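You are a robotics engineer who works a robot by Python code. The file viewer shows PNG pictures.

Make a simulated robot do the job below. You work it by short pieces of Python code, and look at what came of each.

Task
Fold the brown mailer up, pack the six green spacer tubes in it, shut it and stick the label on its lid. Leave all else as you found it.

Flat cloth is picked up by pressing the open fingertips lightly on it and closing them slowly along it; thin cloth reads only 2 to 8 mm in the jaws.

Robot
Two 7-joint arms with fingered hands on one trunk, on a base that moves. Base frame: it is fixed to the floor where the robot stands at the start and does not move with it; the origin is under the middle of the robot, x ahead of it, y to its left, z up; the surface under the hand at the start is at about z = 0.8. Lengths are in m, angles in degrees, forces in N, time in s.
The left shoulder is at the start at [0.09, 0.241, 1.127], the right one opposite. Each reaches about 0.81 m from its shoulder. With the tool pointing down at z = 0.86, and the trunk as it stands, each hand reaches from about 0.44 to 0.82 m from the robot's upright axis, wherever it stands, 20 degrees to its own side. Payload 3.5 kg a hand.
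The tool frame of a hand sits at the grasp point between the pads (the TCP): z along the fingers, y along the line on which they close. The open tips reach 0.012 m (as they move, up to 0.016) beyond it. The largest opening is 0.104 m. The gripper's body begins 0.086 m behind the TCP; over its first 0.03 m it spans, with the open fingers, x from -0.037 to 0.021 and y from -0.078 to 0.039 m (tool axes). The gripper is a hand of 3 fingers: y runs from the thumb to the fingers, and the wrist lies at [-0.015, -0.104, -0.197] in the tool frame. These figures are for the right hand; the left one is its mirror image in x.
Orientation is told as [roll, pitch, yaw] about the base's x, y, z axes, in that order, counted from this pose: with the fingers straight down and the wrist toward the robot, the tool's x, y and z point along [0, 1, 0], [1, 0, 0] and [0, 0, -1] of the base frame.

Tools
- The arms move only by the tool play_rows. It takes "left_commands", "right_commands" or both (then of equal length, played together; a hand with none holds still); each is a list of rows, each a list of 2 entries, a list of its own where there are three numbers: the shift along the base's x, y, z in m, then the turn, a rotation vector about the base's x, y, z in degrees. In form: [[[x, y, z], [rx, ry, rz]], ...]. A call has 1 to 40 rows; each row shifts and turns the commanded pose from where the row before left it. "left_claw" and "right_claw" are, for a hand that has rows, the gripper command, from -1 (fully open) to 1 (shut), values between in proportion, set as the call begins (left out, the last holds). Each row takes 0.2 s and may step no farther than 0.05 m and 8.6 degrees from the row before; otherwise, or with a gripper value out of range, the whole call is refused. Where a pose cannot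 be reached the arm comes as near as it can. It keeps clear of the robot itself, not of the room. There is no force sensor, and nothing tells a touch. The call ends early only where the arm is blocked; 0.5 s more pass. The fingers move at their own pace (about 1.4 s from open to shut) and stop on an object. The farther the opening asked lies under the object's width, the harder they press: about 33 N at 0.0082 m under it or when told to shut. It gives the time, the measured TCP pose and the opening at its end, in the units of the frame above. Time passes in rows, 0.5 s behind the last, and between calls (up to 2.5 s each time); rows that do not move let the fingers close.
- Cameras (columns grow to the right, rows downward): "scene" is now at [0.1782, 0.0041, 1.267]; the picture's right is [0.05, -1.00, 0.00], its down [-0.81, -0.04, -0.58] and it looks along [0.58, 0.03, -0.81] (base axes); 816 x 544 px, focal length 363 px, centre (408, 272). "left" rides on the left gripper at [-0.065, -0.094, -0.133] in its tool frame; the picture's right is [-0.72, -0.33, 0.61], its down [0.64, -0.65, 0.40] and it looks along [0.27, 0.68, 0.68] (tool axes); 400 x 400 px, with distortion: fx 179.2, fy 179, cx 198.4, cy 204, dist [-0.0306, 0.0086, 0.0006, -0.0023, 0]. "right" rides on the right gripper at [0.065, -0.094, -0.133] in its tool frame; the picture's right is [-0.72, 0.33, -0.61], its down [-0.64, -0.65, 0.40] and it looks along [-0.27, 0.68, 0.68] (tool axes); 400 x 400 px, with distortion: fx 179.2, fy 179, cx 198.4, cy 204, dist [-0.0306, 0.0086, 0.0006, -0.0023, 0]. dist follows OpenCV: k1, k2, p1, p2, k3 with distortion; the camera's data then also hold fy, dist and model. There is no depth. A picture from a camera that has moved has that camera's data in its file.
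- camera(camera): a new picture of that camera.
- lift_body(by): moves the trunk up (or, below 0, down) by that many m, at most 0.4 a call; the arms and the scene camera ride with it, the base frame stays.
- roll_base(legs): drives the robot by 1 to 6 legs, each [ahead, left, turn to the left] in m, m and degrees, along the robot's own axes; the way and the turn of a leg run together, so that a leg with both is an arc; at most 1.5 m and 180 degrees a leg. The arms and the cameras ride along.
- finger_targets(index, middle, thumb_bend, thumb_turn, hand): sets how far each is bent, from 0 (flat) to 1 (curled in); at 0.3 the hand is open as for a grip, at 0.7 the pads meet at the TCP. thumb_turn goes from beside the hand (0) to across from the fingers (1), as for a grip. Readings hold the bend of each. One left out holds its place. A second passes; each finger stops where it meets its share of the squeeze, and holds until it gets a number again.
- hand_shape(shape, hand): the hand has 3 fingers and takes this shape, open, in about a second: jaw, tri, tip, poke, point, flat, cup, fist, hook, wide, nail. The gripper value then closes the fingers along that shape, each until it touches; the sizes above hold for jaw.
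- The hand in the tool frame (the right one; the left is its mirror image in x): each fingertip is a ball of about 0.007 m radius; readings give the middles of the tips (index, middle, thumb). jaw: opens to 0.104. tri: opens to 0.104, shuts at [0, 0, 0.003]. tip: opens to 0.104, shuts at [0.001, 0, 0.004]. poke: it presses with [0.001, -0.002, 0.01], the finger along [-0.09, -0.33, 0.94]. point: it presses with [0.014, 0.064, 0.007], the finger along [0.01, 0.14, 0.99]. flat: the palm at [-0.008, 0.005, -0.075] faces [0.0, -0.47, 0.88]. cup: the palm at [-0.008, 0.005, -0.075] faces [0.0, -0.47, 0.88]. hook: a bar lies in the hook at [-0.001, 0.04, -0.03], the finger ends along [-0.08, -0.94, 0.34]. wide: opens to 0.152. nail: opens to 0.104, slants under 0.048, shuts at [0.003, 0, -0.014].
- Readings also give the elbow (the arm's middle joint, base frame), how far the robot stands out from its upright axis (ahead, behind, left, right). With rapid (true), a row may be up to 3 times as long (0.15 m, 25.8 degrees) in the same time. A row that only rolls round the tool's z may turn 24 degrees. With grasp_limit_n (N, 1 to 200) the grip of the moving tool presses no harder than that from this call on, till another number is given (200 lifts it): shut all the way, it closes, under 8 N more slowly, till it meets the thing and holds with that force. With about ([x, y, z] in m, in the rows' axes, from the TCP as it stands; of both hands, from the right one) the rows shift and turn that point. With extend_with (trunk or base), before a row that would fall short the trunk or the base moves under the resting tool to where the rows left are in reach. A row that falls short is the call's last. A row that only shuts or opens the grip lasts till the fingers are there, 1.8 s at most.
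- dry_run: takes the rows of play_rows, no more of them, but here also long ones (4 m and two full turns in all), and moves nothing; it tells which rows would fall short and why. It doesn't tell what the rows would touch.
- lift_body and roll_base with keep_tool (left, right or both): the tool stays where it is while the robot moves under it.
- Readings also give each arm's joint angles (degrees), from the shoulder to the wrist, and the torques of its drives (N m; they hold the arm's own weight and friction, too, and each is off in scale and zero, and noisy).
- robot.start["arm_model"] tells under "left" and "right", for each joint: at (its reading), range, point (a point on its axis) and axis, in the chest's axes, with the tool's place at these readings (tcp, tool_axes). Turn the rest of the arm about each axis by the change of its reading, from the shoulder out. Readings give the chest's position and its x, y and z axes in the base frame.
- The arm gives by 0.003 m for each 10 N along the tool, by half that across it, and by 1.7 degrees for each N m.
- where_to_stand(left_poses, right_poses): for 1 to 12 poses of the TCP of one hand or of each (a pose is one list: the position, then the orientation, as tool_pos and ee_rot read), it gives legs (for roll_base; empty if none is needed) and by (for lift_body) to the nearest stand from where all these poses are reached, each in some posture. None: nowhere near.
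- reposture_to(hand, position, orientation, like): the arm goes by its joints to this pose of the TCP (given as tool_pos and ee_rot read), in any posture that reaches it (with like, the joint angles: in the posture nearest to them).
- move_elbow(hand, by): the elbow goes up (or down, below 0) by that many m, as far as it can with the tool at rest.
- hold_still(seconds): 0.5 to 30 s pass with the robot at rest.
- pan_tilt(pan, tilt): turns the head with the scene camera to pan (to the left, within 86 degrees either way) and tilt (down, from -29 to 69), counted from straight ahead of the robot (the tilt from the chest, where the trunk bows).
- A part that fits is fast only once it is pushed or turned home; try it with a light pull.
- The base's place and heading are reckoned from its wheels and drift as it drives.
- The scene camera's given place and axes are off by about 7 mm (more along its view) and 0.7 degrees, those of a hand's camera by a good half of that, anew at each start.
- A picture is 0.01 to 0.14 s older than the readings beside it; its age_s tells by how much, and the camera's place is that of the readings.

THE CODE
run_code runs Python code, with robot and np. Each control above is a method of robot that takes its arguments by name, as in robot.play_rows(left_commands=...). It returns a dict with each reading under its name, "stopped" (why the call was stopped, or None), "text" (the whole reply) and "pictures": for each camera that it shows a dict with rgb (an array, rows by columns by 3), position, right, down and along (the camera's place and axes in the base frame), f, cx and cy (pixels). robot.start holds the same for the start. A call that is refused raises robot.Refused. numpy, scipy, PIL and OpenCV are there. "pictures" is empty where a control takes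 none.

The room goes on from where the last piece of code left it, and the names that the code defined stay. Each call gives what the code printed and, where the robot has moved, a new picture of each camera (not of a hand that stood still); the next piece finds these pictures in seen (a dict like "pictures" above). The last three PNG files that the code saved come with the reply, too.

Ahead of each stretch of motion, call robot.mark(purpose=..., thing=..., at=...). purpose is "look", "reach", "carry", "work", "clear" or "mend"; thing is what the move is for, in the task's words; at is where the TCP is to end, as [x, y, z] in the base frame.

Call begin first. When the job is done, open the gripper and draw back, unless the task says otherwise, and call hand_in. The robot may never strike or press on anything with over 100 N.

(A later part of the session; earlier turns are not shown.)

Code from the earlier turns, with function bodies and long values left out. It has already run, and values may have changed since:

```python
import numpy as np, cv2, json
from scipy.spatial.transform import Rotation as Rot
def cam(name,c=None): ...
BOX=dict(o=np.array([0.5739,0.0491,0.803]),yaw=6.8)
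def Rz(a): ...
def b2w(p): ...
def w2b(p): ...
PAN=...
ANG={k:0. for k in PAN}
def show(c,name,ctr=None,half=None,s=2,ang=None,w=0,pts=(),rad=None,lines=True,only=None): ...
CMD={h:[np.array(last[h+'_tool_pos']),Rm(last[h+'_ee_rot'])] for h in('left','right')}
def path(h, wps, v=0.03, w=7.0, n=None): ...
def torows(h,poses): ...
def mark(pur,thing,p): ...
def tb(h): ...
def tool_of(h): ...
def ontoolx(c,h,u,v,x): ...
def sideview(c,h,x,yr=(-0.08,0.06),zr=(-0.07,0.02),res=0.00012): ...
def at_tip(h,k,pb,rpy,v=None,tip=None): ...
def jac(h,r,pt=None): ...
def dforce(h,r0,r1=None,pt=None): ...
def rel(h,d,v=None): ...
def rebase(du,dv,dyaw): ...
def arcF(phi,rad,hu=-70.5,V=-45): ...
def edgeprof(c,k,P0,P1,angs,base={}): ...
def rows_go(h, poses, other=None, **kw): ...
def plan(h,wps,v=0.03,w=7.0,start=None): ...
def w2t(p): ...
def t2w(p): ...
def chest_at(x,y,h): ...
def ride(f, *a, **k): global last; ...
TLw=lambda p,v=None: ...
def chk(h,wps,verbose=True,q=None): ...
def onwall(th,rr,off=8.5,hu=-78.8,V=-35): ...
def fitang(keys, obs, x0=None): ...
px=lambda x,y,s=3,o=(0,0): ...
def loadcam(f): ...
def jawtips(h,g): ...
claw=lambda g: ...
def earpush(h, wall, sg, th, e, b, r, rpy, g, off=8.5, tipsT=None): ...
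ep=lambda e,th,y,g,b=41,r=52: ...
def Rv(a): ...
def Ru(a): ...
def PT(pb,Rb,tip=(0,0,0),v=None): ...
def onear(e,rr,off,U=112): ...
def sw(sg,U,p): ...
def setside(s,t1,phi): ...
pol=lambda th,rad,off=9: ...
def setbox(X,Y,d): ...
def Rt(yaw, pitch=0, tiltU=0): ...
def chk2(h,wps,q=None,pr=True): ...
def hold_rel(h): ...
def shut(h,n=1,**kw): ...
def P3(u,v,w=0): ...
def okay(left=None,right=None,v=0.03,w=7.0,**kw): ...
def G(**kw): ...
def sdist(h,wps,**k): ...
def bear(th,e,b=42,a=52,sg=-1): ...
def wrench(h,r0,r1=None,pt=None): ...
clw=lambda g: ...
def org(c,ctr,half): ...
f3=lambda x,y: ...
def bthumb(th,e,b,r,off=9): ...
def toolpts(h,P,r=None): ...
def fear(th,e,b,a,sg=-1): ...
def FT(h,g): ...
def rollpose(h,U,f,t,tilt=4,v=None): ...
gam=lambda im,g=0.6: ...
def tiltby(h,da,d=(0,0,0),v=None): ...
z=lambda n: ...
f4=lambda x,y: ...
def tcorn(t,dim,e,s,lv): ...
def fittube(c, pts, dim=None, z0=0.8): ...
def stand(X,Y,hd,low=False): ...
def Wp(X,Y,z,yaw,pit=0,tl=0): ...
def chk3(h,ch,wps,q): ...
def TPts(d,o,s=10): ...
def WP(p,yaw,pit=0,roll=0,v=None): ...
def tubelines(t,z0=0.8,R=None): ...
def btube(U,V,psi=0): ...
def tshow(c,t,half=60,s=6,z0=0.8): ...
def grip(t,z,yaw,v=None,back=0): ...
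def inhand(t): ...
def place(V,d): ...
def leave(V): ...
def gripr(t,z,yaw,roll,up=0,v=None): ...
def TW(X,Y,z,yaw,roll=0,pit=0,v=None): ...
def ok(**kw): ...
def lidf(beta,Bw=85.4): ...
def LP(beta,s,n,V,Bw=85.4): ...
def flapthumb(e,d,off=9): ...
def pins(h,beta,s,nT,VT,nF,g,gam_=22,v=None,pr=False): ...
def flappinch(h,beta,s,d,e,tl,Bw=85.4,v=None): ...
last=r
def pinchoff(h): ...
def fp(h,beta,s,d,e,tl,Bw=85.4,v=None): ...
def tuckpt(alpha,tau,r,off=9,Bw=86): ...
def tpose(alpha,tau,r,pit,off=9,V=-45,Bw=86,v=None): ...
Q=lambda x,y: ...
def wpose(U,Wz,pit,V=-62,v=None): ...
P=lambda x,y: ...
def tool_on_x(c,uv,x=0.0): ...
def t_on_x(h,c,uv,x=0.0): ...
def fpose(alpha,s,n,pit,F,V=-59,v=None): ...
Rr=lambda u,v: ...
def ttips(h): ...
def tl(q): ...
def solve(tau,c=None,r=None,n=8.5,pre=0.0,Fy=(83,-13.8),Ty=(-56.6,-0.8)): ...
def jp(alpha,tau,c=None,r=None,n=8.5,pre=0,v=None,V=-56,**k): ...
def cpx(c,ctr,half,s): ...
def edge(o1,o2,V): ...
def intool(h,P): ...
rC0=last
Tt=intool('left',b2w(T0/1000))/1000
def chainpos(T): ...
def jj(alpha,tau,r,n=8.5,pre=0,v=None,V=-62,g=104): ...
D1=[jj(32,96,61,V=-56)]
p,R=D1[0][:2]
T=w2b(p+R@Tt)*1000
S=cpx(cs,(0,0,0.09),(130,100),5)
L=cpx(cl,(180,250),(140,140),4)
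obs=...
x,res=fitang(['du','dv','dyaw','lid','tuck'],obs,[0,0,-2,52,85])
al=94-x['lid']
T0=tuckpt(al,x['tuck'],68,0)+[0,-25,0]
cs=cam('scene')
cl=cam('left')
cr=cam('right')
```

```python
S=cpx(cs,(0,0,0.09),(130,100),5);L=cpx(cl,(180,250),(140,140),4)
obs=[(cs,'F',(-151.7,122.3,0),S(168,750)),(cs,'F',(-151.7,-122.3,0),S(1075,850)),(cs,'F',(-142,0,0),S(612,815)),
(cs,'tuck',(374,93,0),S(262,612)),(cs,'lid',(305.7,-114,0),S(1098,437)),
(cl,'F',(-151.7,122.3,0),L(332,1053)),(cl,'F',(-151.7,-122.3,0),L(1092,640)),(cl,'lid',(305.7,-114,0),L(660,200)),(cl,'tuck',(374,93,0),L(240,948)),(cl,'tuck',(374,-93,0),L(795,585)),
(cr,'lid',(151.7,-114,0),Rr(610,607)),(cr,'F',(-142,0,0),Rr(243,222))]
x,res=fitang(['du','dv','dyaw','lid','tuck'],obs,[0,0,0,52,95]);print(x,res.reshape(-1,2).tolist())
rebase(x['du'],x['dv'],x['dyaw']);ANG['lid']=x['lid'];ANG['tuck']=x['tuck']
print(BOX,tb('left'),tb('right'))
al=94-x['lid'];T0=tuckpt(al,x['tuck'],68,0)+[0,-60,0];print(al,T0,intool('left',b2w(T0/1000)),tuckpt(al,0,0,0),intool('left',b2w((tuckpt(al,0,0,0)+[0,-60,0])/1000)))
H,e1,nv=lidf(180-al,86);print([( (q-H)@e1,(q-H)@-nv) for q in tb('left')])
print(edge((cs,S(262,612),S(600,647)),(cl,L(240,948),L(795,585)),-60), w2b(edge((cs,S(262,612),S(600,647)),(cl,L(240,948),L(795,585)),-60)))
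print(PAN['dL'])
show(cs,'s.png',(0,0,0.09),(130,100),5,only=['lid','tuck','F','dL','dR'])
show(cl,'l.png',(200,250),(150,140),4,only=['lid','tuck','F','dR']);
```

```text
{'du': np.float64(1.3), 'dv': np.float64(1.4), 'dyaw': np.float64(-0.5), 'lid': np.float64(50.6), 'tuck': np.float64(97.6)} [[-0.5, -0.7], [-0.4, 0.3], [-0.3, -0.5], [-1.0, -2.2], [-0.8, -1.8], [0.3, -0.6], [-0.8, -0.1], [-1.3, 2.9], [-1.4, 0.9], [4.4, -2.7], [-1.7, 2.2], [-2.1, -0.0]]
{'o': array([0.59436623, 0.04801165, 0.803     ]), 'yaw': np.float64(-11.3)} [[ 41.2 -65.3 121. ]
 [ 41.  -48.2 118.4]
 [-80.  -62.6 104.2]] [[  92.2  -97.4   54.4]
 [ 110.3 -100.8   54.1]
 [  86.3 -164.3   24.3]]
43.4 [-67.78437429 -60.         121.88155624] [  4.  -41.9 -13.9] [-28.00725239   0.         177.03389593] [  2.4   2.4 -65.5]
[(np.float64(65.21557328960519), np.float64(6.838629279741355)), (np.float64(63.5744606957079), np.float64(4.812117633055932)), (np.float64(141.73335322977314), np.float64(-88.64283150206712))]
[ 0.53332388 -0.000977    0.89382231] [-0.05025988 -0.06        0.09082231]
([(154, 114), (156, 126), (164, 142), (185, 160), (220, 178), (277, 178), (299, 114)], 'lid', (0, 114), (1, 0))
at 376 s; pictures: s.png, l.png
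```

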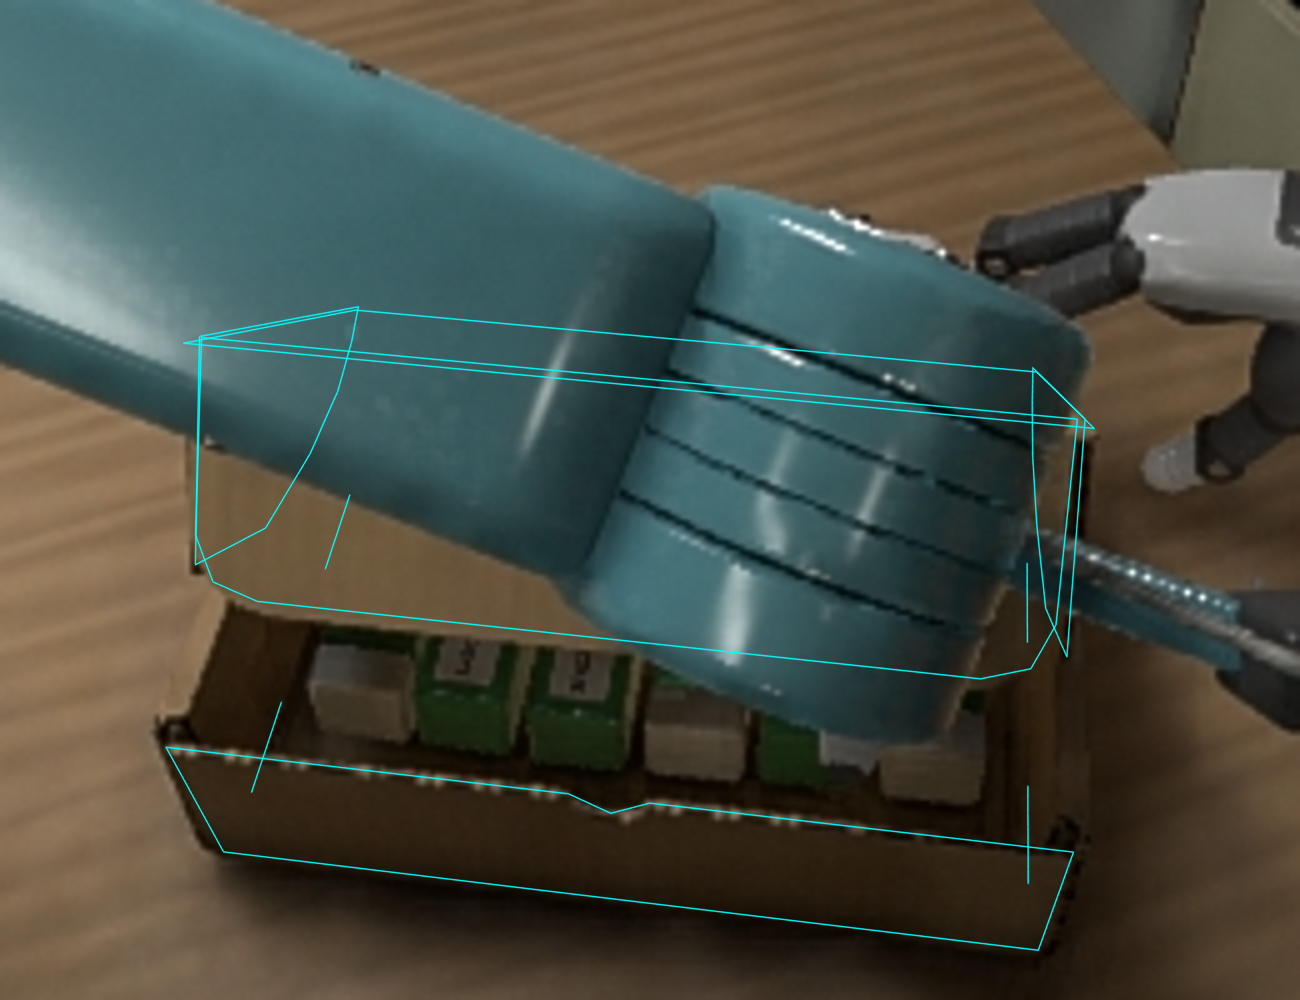

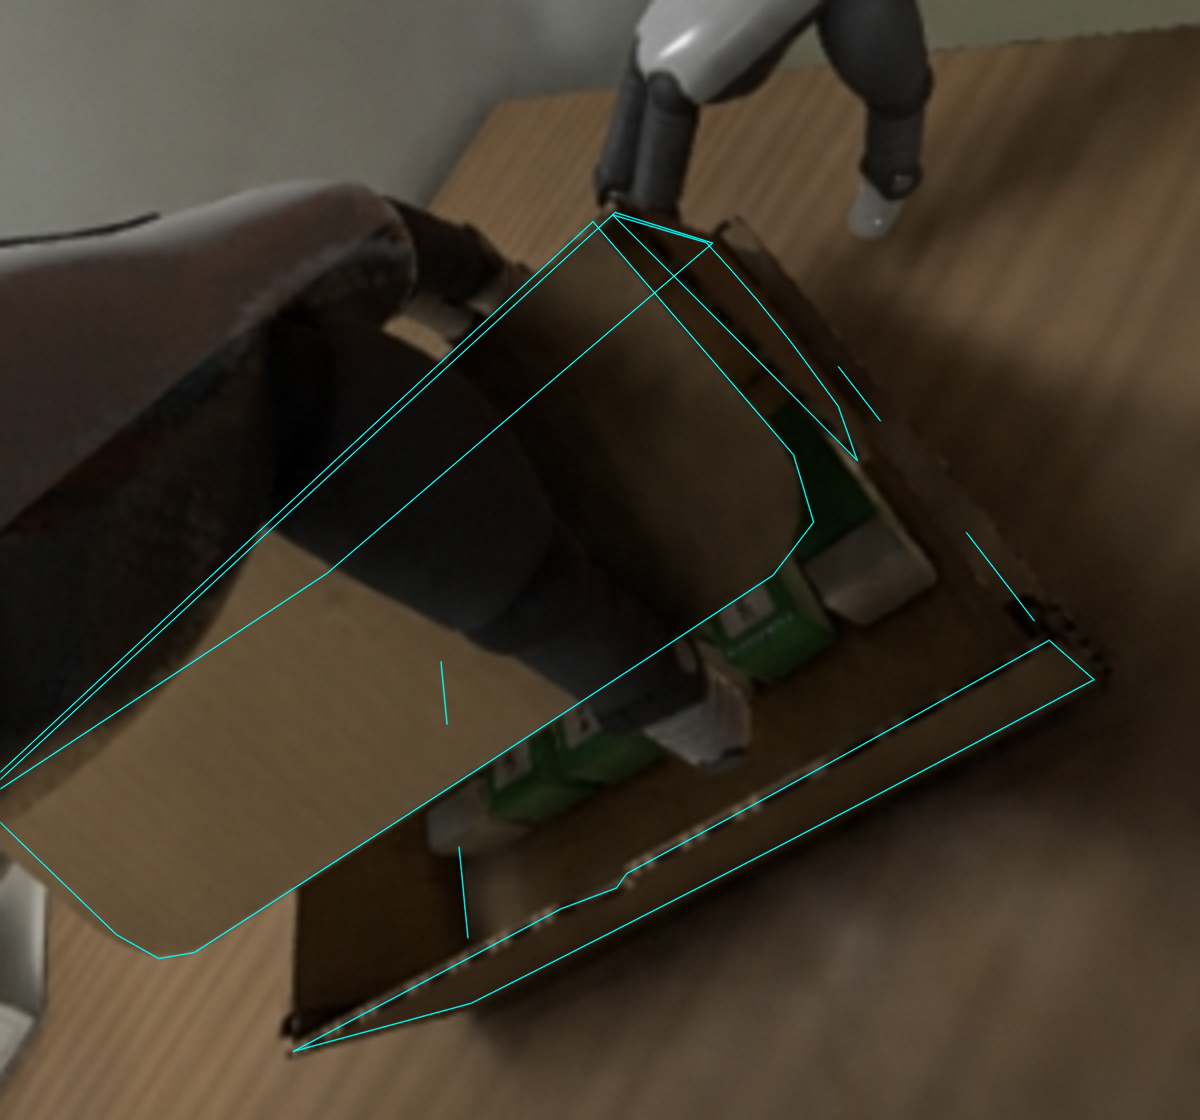

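```python
Fy=(66.4,-2.5);Ty=(-55.7,2.6)
def sol2(tau,c=None,r=None,n=6.5):
    t=np.radians(tau);e=np.array([np.cos(t),-np.sin(t)]);no=np.array([np.sin(t),np.cos(t)])
    if r is None: P=68*e+0.75*no;q=np.array([Ty[0]+np.interp(c,[0,16.6],[9,13])]+[Ty[1]-c])
    else: P=r*e+9.5*no;q=np.array(Ty,float)
    dq=q-np.array(Fy);L=np.linalg.norm(dq);dy=n-P[1];dx=np.sqrt(L*L-dy*dy)
    return dx-P[0],np.degrees(np.arctan2(dy,dx))+np.degrees(np.arctan2(-dq[1],-dq[0]))
OFF=np.array([3.5,1,-0.7])
def j2(alpha,tau,c=None,r=None,V=-57,v=None):
    d,ang=sol2(tau,c,r);return PT(LP(180-alpha,154-d,-6.5,V,86)+OFF,Rt(0,alpha-ang,0),np.array([0.003,Fy[0]/1000,Fy[1]/1000]),v=v)
for a in [(43.4,97.6,16.6),(39,97,6),(35,97,None,62),(30,97,None,53),(25,98,None,47),(19,98,None,40)]:
    print(a,np.round(sol2(*a[1:]),1),(w2b(j2(*a)[0])*1000).round(1),tuckpt(a[0],a[1],68,0).round(1))
print(w2b(CMD['left'][0])*1000)
E1=[j2(39,97,6),j2(35,97,None,62),j2(30.5,97,None,54)]
mark('work','tuck flap of the mailer',E1[-1][0])
G(left=E1,v=0.005,w=2)
print(tb('left'),tb('right'),dforce('left',rC0),ttips('left'))
cs=cam('scene'); cl=cam('left'); cr=cam('right')
ANG['lid']=94-30.5;ANG['tuck']=97
show(cs,'s.png',(0,0,0.09),(130,100),5,only=['lid','tuck','F'])
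show(cl,'l.png',(200,250),(150,140),4,only=['lid','tuck','F'])
show(cr,'r.png',None,None,3,only=['lid','tuck','F','dR']);
```

```text
(43.4, 97.6, 16.6) [89.2 48.4] [-21.1 -59.  111.4] [-67.8   0.  121.9]
(39, 97, 6) [91.1 42. ] [-23.6 -59.  109.2] [-71.8   0.  110.5]
(35, 97, None, 62) [98.9 32.1] [-20.5 -59.  108.3] [-74.2   0.   99.5]
(30, 97, None, 53) [103.3  27.2] [-19.7 -59.  102.3] [-76.1   0.   85.6]
(25, 98, None, 47) [106.6  24. ] [-19.3 -59.   95.1] [-75.6   0.   71.3]
(19, 98, None, 40) [108.8  20.4] [-19.6 -59.   87.2] [-74.7   0.   54.6]
[-19.91646342 -60.87781375 110.97349231]
t 377.8 stopped None
  left pos [0.5627, -0.0081, 0.9106] box [-20.1 -61.2 107.6] rot [-0.1, 1.2, -11.1] w 0.1078 wide [0.29, 0.27, 0.32, 0.99] q [104.1, 8.7, -105.7, 107.8, 53.5, -78.1, 100.6] elb [0.4968, 0.2962, 1.1877]
  right pos [0.6588, -0.0996, 0.8457] box [  92.1 -132.1   42.7] rot [-0.1, -25.2, 67.8] w 0.0583 jaw [0.47, 0.48, 0.48, 1.0] q [98.1, 37.4, -128.0, 76.1, 16.6, 31.9, 63.1] elb [0.4006, -0.3603, 1.1432]
  err left [-0.3 -2.2  4.8] [-0.4 -1.6  0.2]
[[ 44.5 -67.  107.4]
 [ 45.  -51.2 106.4]
 [-74.4 -59.2 105.2]] [[  93.3  -96.3   55. ]
 [ 110.3 -101.    54.1]
 [  86.2 -164.4   24.2]] [ 1.3 -0.1 -6.9] [[ -6.   64.5  -1.1]
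 [  9.8  65.1  -0.2]
 [  2.2 -54.3   3.5]]
at 378 s; pictures: scene, left, s.png, l.png, r.png
```

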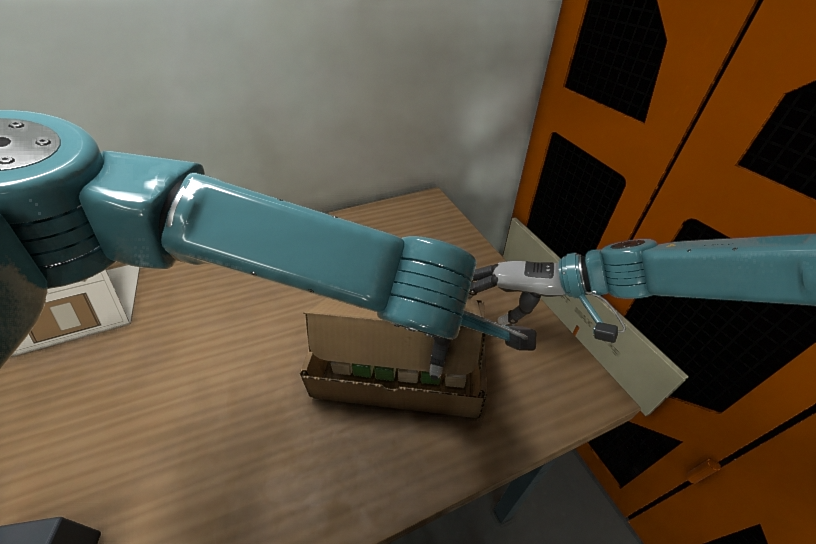

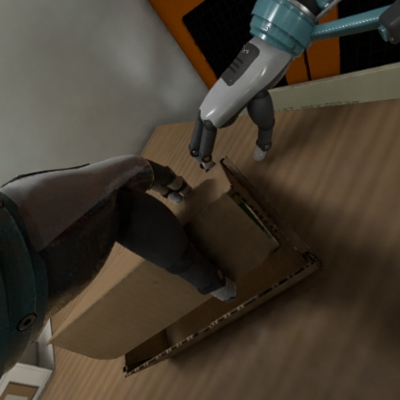

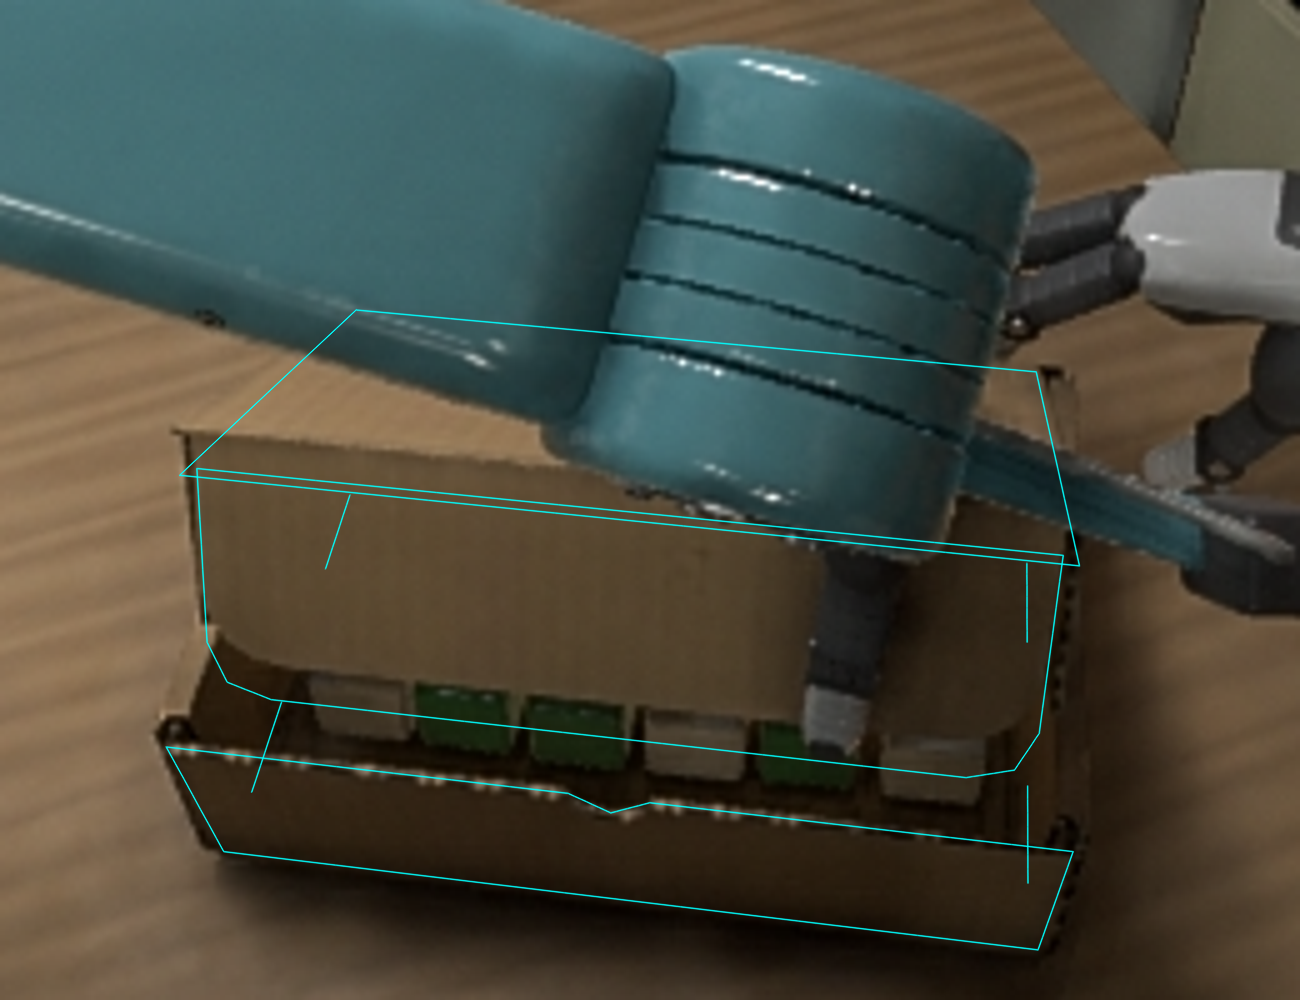

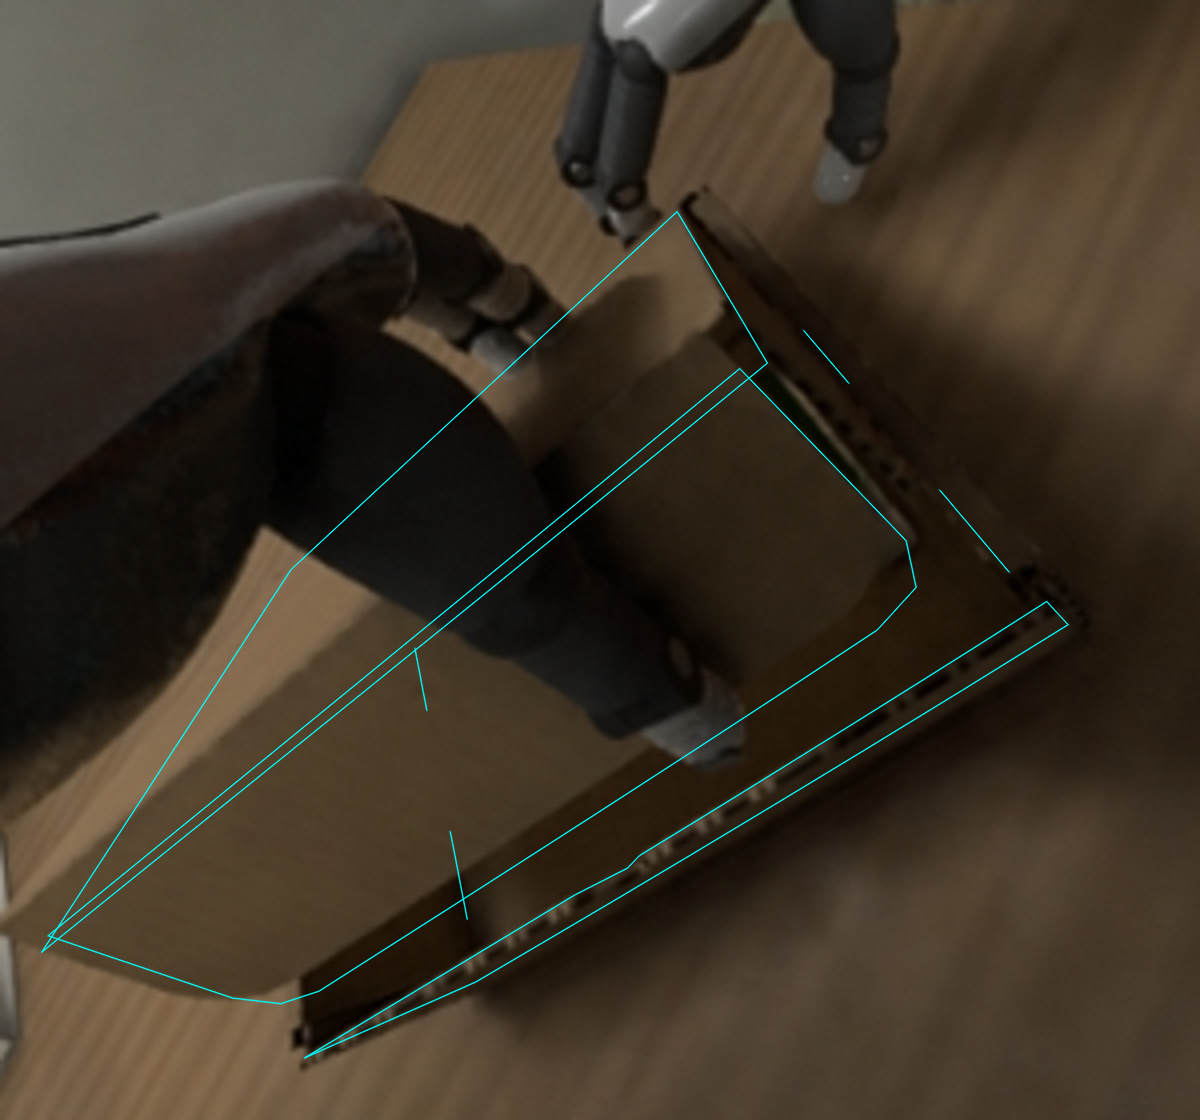

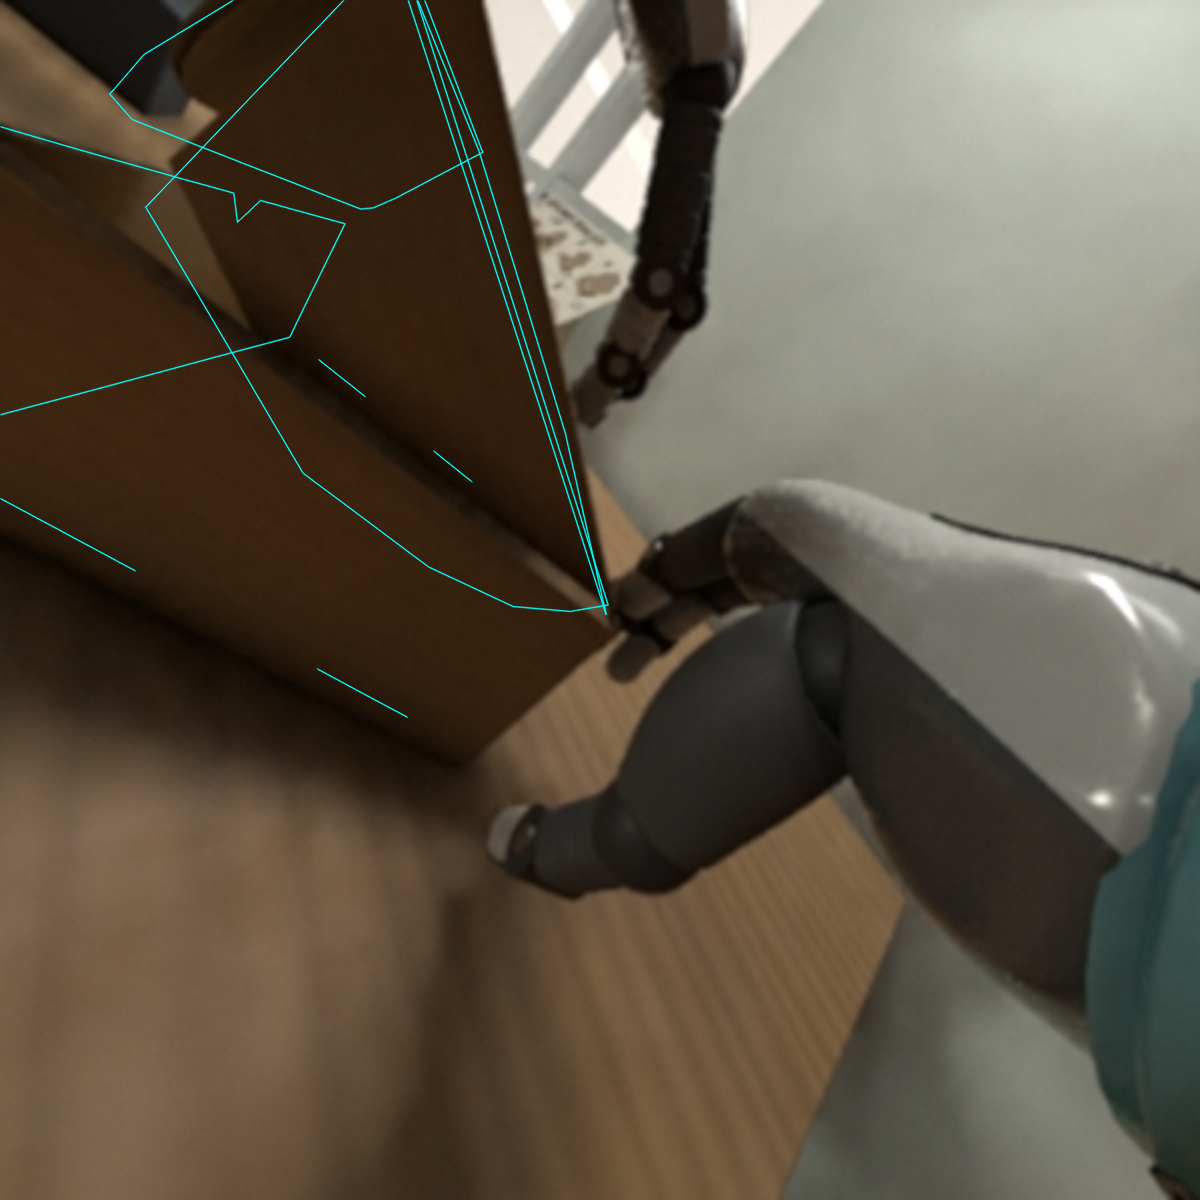

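```python
S=cpx(cs,(0,0,0.09),(130,100),5);L=cpx(cl,(200,250),(150,140),4)
obs=[(cs,'F',(-151.7,122.3,0),S(168,750)),(cs,'F',(-151.7,-122.3,0),S(1075,850)),(cs,'F',(-142,0,0),S(612,815)),
(cs,'tuck',(374,93,0),S(275,662)),(cs,'tuck',(374,-93,0),S(975,735)),(cs,'lid',(305.7,114,0),S(174,431)),
(cl,'F',(-151.7,122.3,0),L(303,1063)),(cl,'F',(-151.7,-122.3,0),L(1045,607)),(cl,'lid',(305.7,-114,0),L(725,308)),(cl,'tuck',(374,93,0),L(275,990)),(cl,'tuck',(374,-93,0),L(845,610)),
(cr,'lid',(151.7,-114,0),Rr(608,607))]
x,res=fitang(['du','dv','dyaw','lid','tuck'],obs,[0,0,0,58,100]);print(x,res.reshape(-1,2).tolist())
ANG['lid']=x['lid'];ANG['tuck']=x['tuck']
al=94-x['lid'];print(al,tuckpt(al,x['tuck'],68,0),tuckpt(al,0,0,0))
H,e1,nv=lidf(180-al,86);print([( round((q-H)@e1,1),round((q-H)@-nv,1)) for q in tb('left')])
b=np.radians(180-al+x['tuck']);q=tb('left')[2]-tuckpt(al,0,0,0);print('thumb r,off',q@[np.cos(b),0,np.sin(b)],q@[np.sin(b),0,-np.cos(b)])
```

```text
{'du': np.float64(-0.9), 'dv': np.float64(0.1), 'dyaw': np.float64(0.1), 'lid': np.float64(58.8), 'tuck': np.float64(98.9)} [[-0.7, 0.1], [-0.4, 0.7], [-0.4, 0.1], [-1.8, 0.8], [-0.9, 1.4], [0.7, -0.0], [0.4, -0.1], [1.0, -0.9], [-2.0, 0.1], [0.9, -0.6], [0.7, -0.9], [-1.3, 1.7]]
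35.2 [-72.08390838   0.          99.03191869] [-41.95506741   0.         159.99299595]
[(np.float64(53.0), np.float64(6.9)), (np.float64(52.1), np.float64(6.3)), (np.float64(148.9), np.float64(-63.5))]
thumb r,off 63.49659227279278 4.809243837532653
at 378 s; pictures: none, as the robot has not moved
```

```python
def relp(h,d,dp,v=None):
    Q=Rz(BOX['yaw']);x=(CMD[h][0]+Q@np.array(d)/1000,Q@Rt(0,dp,0)@Rt(0,0,0).T@Q.T@CMD[h][1]);return x if v is None else x+(v,)
E2=[relp('left',(-2,0,-19.5),-2.2)]
print(Rot.from_matrix(E2[0][1]@CMD['left'][1].T).as_rotvec(degrees=True))
mark('work','tuck flap of the mailer',E2[-1][0])
G(left=E2,v=0.005,w=2)
print(tb('left'),tb('right'),dforce('left',rC0),ttips('left'))
cs=cam('scene'); cl=cam('left'); cr=cam('right')
ANG['lid']=94-18;ANG['tuck']=97
show(cs,'s.png',(0,0,0.09),(130,100),5,only=['lid','tuck','F'])
show(cl,'l.png',(200,250),(150,140),4,only=['lid','tuck','F'])
show(cr,'r.png',None,None,3,only=['lid','tuck','F','dR']);
```

```text
[-4.31081517e-01 -2.15735225e+00  4.93200339e-16]
t 379.0 stopped None
  left pos [0.5592, -0.0079, 0.8961] box [-23.5 -61.7  93.1] rot [-0.5, -1.9, -11.4] w 0.1072 wide [0.29, 0.26, 0.34, 0.98] q [102.8, 8.2, -108.6, 109.5, 47.5, -77.9, 104.8] elb [0.4983, 0.2935, 1.1792]
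  right pos [0.6574, -0.1008, 0.8445] box [  91.  -133.6   41.5] rot [-0.1, -25.2, 67.8] w 0.0579 jaw [0.48, 0.48, 0.48, 1.0] q [98.0, 37.3, -128.0, 75.9, 16.7, 31.9, 63.1] elb [0.4006, -0.3603, 1.1432]
  err left [-1.7 -2.7  9.8] [-1.  -2.4 -0.1]
[[ 39.8 -67.7  96.8]
 [ 42.3 -51.7  96.4]
 [-77.  -60.7  87.9]] [[  91.6  -98.6   53. ]
 [ 109.2 -102.5   52.9]
 [  85.1 -165.9   23. ]] [  3.5  -1.8 -13.8] [[ -5.9  63.4  -1.5]
 [ 10.1  65.9  -1.2]
 [  1.  -53.6   3.4]]
at 379 s; pictures: scene, left, s.png, l.png, r.png
```

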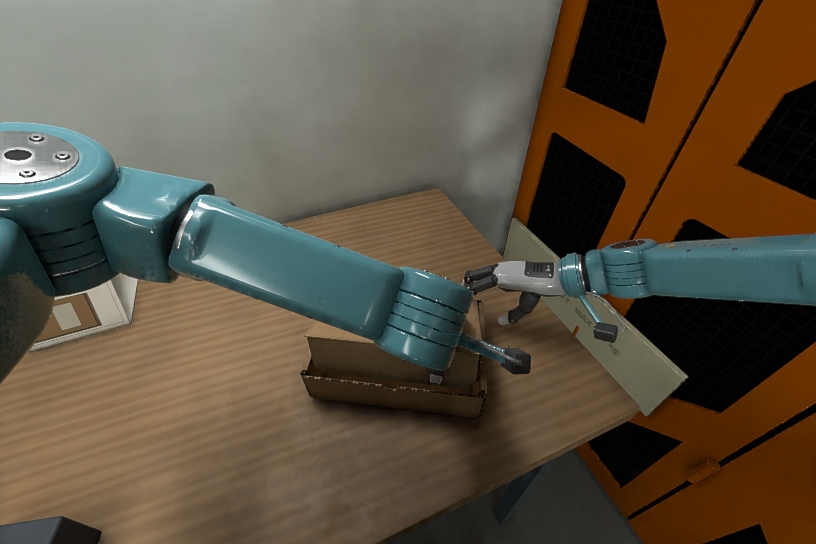

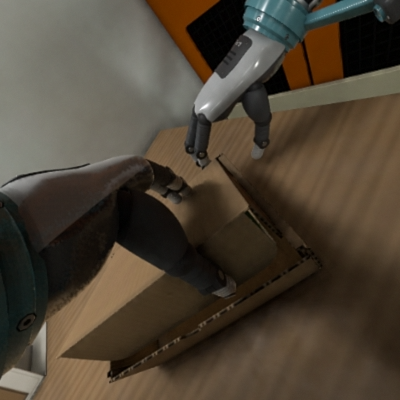

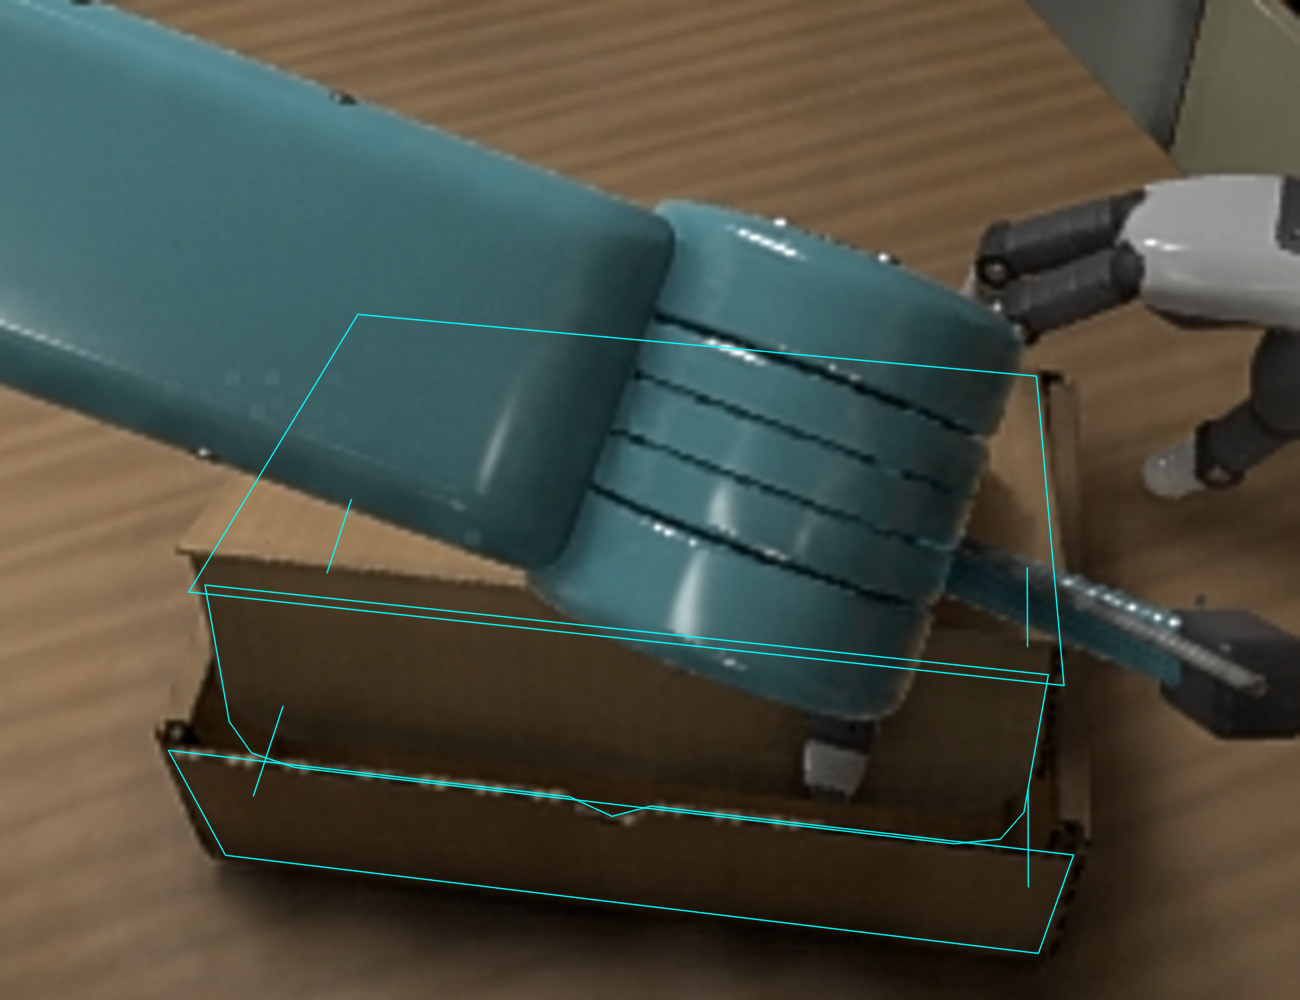

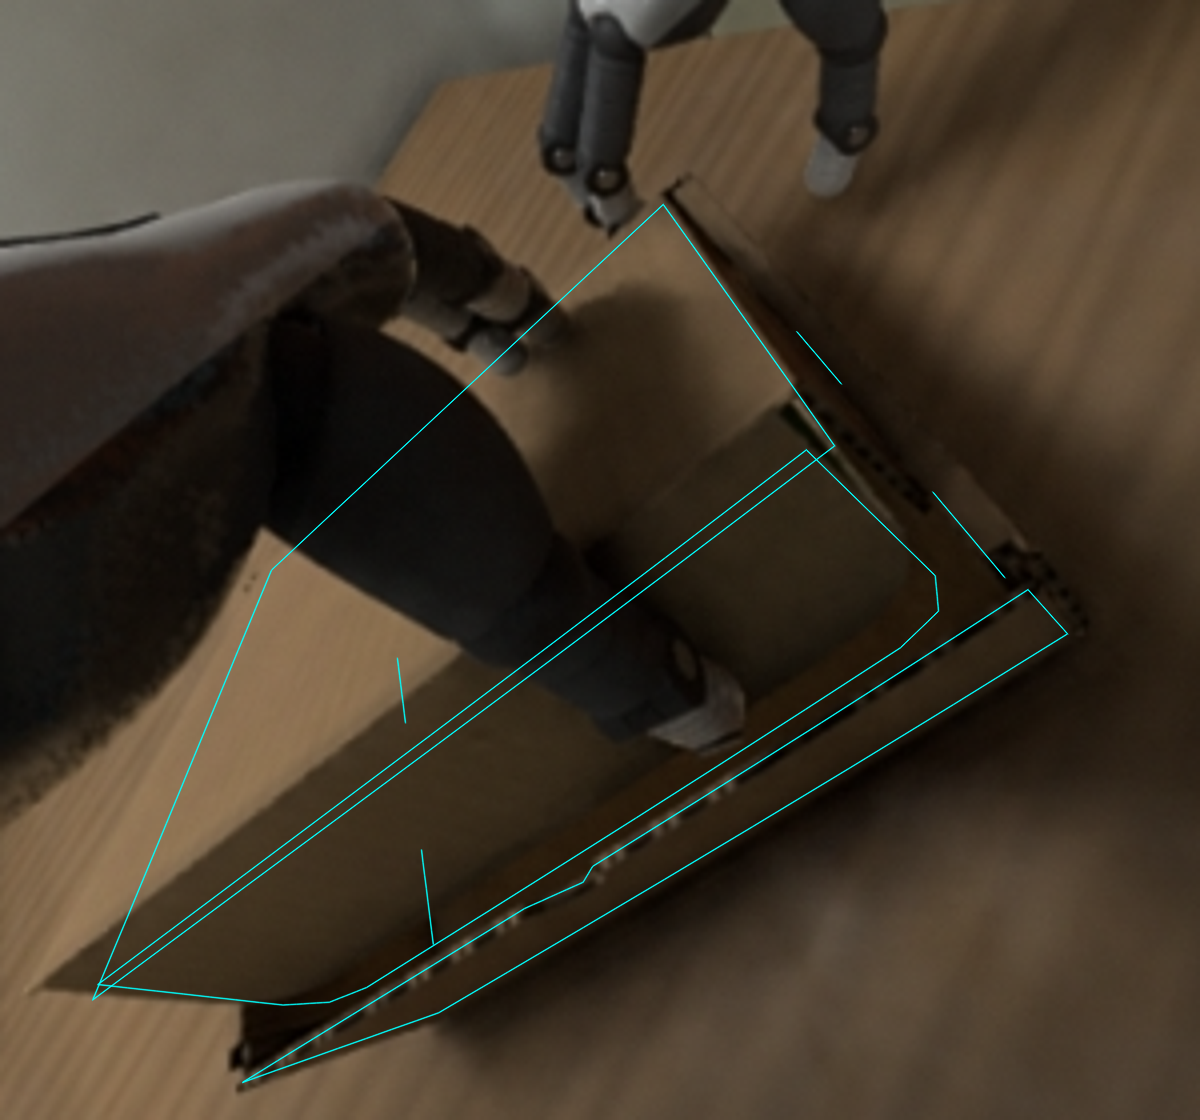

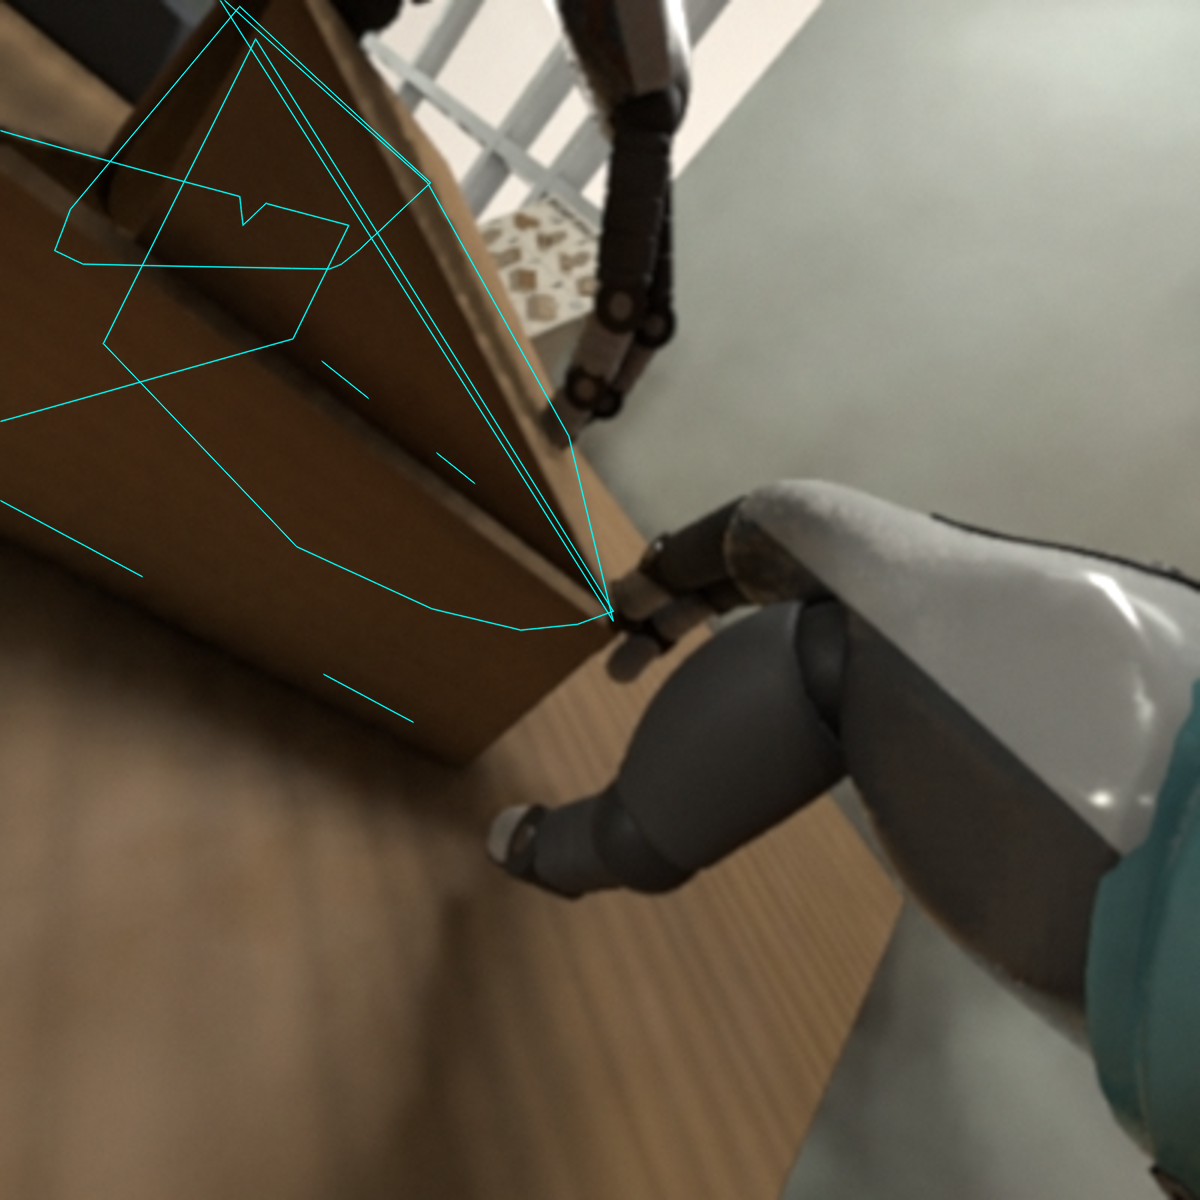

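```python
FK=np.array([0.002,0.0647,-0.0013])
def fp2(U,Wz,pit,V=-57,v=None): return PT((U,V,Wz),Rt(0,pit,0),FK,v=v)
print(w2b(CMD['left'][0]+CMD['left'][1]@FK)*1000)
E3=[fp2(41,80,5),fp2(27,77,7.5),fp2(10,76,8)]
mark('work','lid of the mailer',E3[-1][0])
G(left=E3,v=0.006,w=2)
print(tb('left'),tb('right'),dforce('left',rC0),ttips('left'))
cs=cam('scene'); cl=cam('left'); cr=cam('right')
ANG['lid']=94-3;ANG['tuck']=87
show(cs,'s.png',(0,0,0.09),(130,100),5,only=['lid','F'])
show(cl,'l.png',(200,250),(150,140),4,only=['lid','F'])
show(cr,'r.png',None,None,3,only=['lid','F']);
```

```text
[ 42.92049352 -57.          83.92866343]
t 381.3 stopped None
  left pos [0.5298, 0.0004, 0.8923] box [-54.  -59.3  89.3] rot [-0.2, 6.6, -11.3] w 0.1 wide [0.3, 0.27, 0.34, 0.97] q [103.1, 8.8, -106.7, 110.2, 57.1, -77.7, 102.0] elb [0.4994, 0.2947, 1.1805]
  right pos [0.6574, -0.1008, 0.8445] box [  91.  -133.6   41.5] rot [-0.1, -25.2, 68.0] w 0.0573 jaw [0.48, 0.48, 0.48, 1.0] q [98.1, 37.4, -128.0, 76.2, 16.5, 32.0, 63.0] elb [0.3996, -0.3634, 1.1444]
  err left [ 0.3 -0.3  5.6] [-0.5 -1.3  0. ]
[[   4.2  -64.9   79.8]
 [   8.8  -48.2   78.8]
 [-112.7  -58.9   94.9]] [[  91.5  -98.6   53. ]
 [ 109.1 -102.4   52.9]
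 [  85.2 -165.9   23. ]] [-3.2  0.6 -4.5] [[ -5.6  58.9   2.8]
 [ 11.2  63.6   3.2]
 [  0.4 -59.    1.2]]
at 381 s; pictures: scene, left, s.png, l.png, r.png
```

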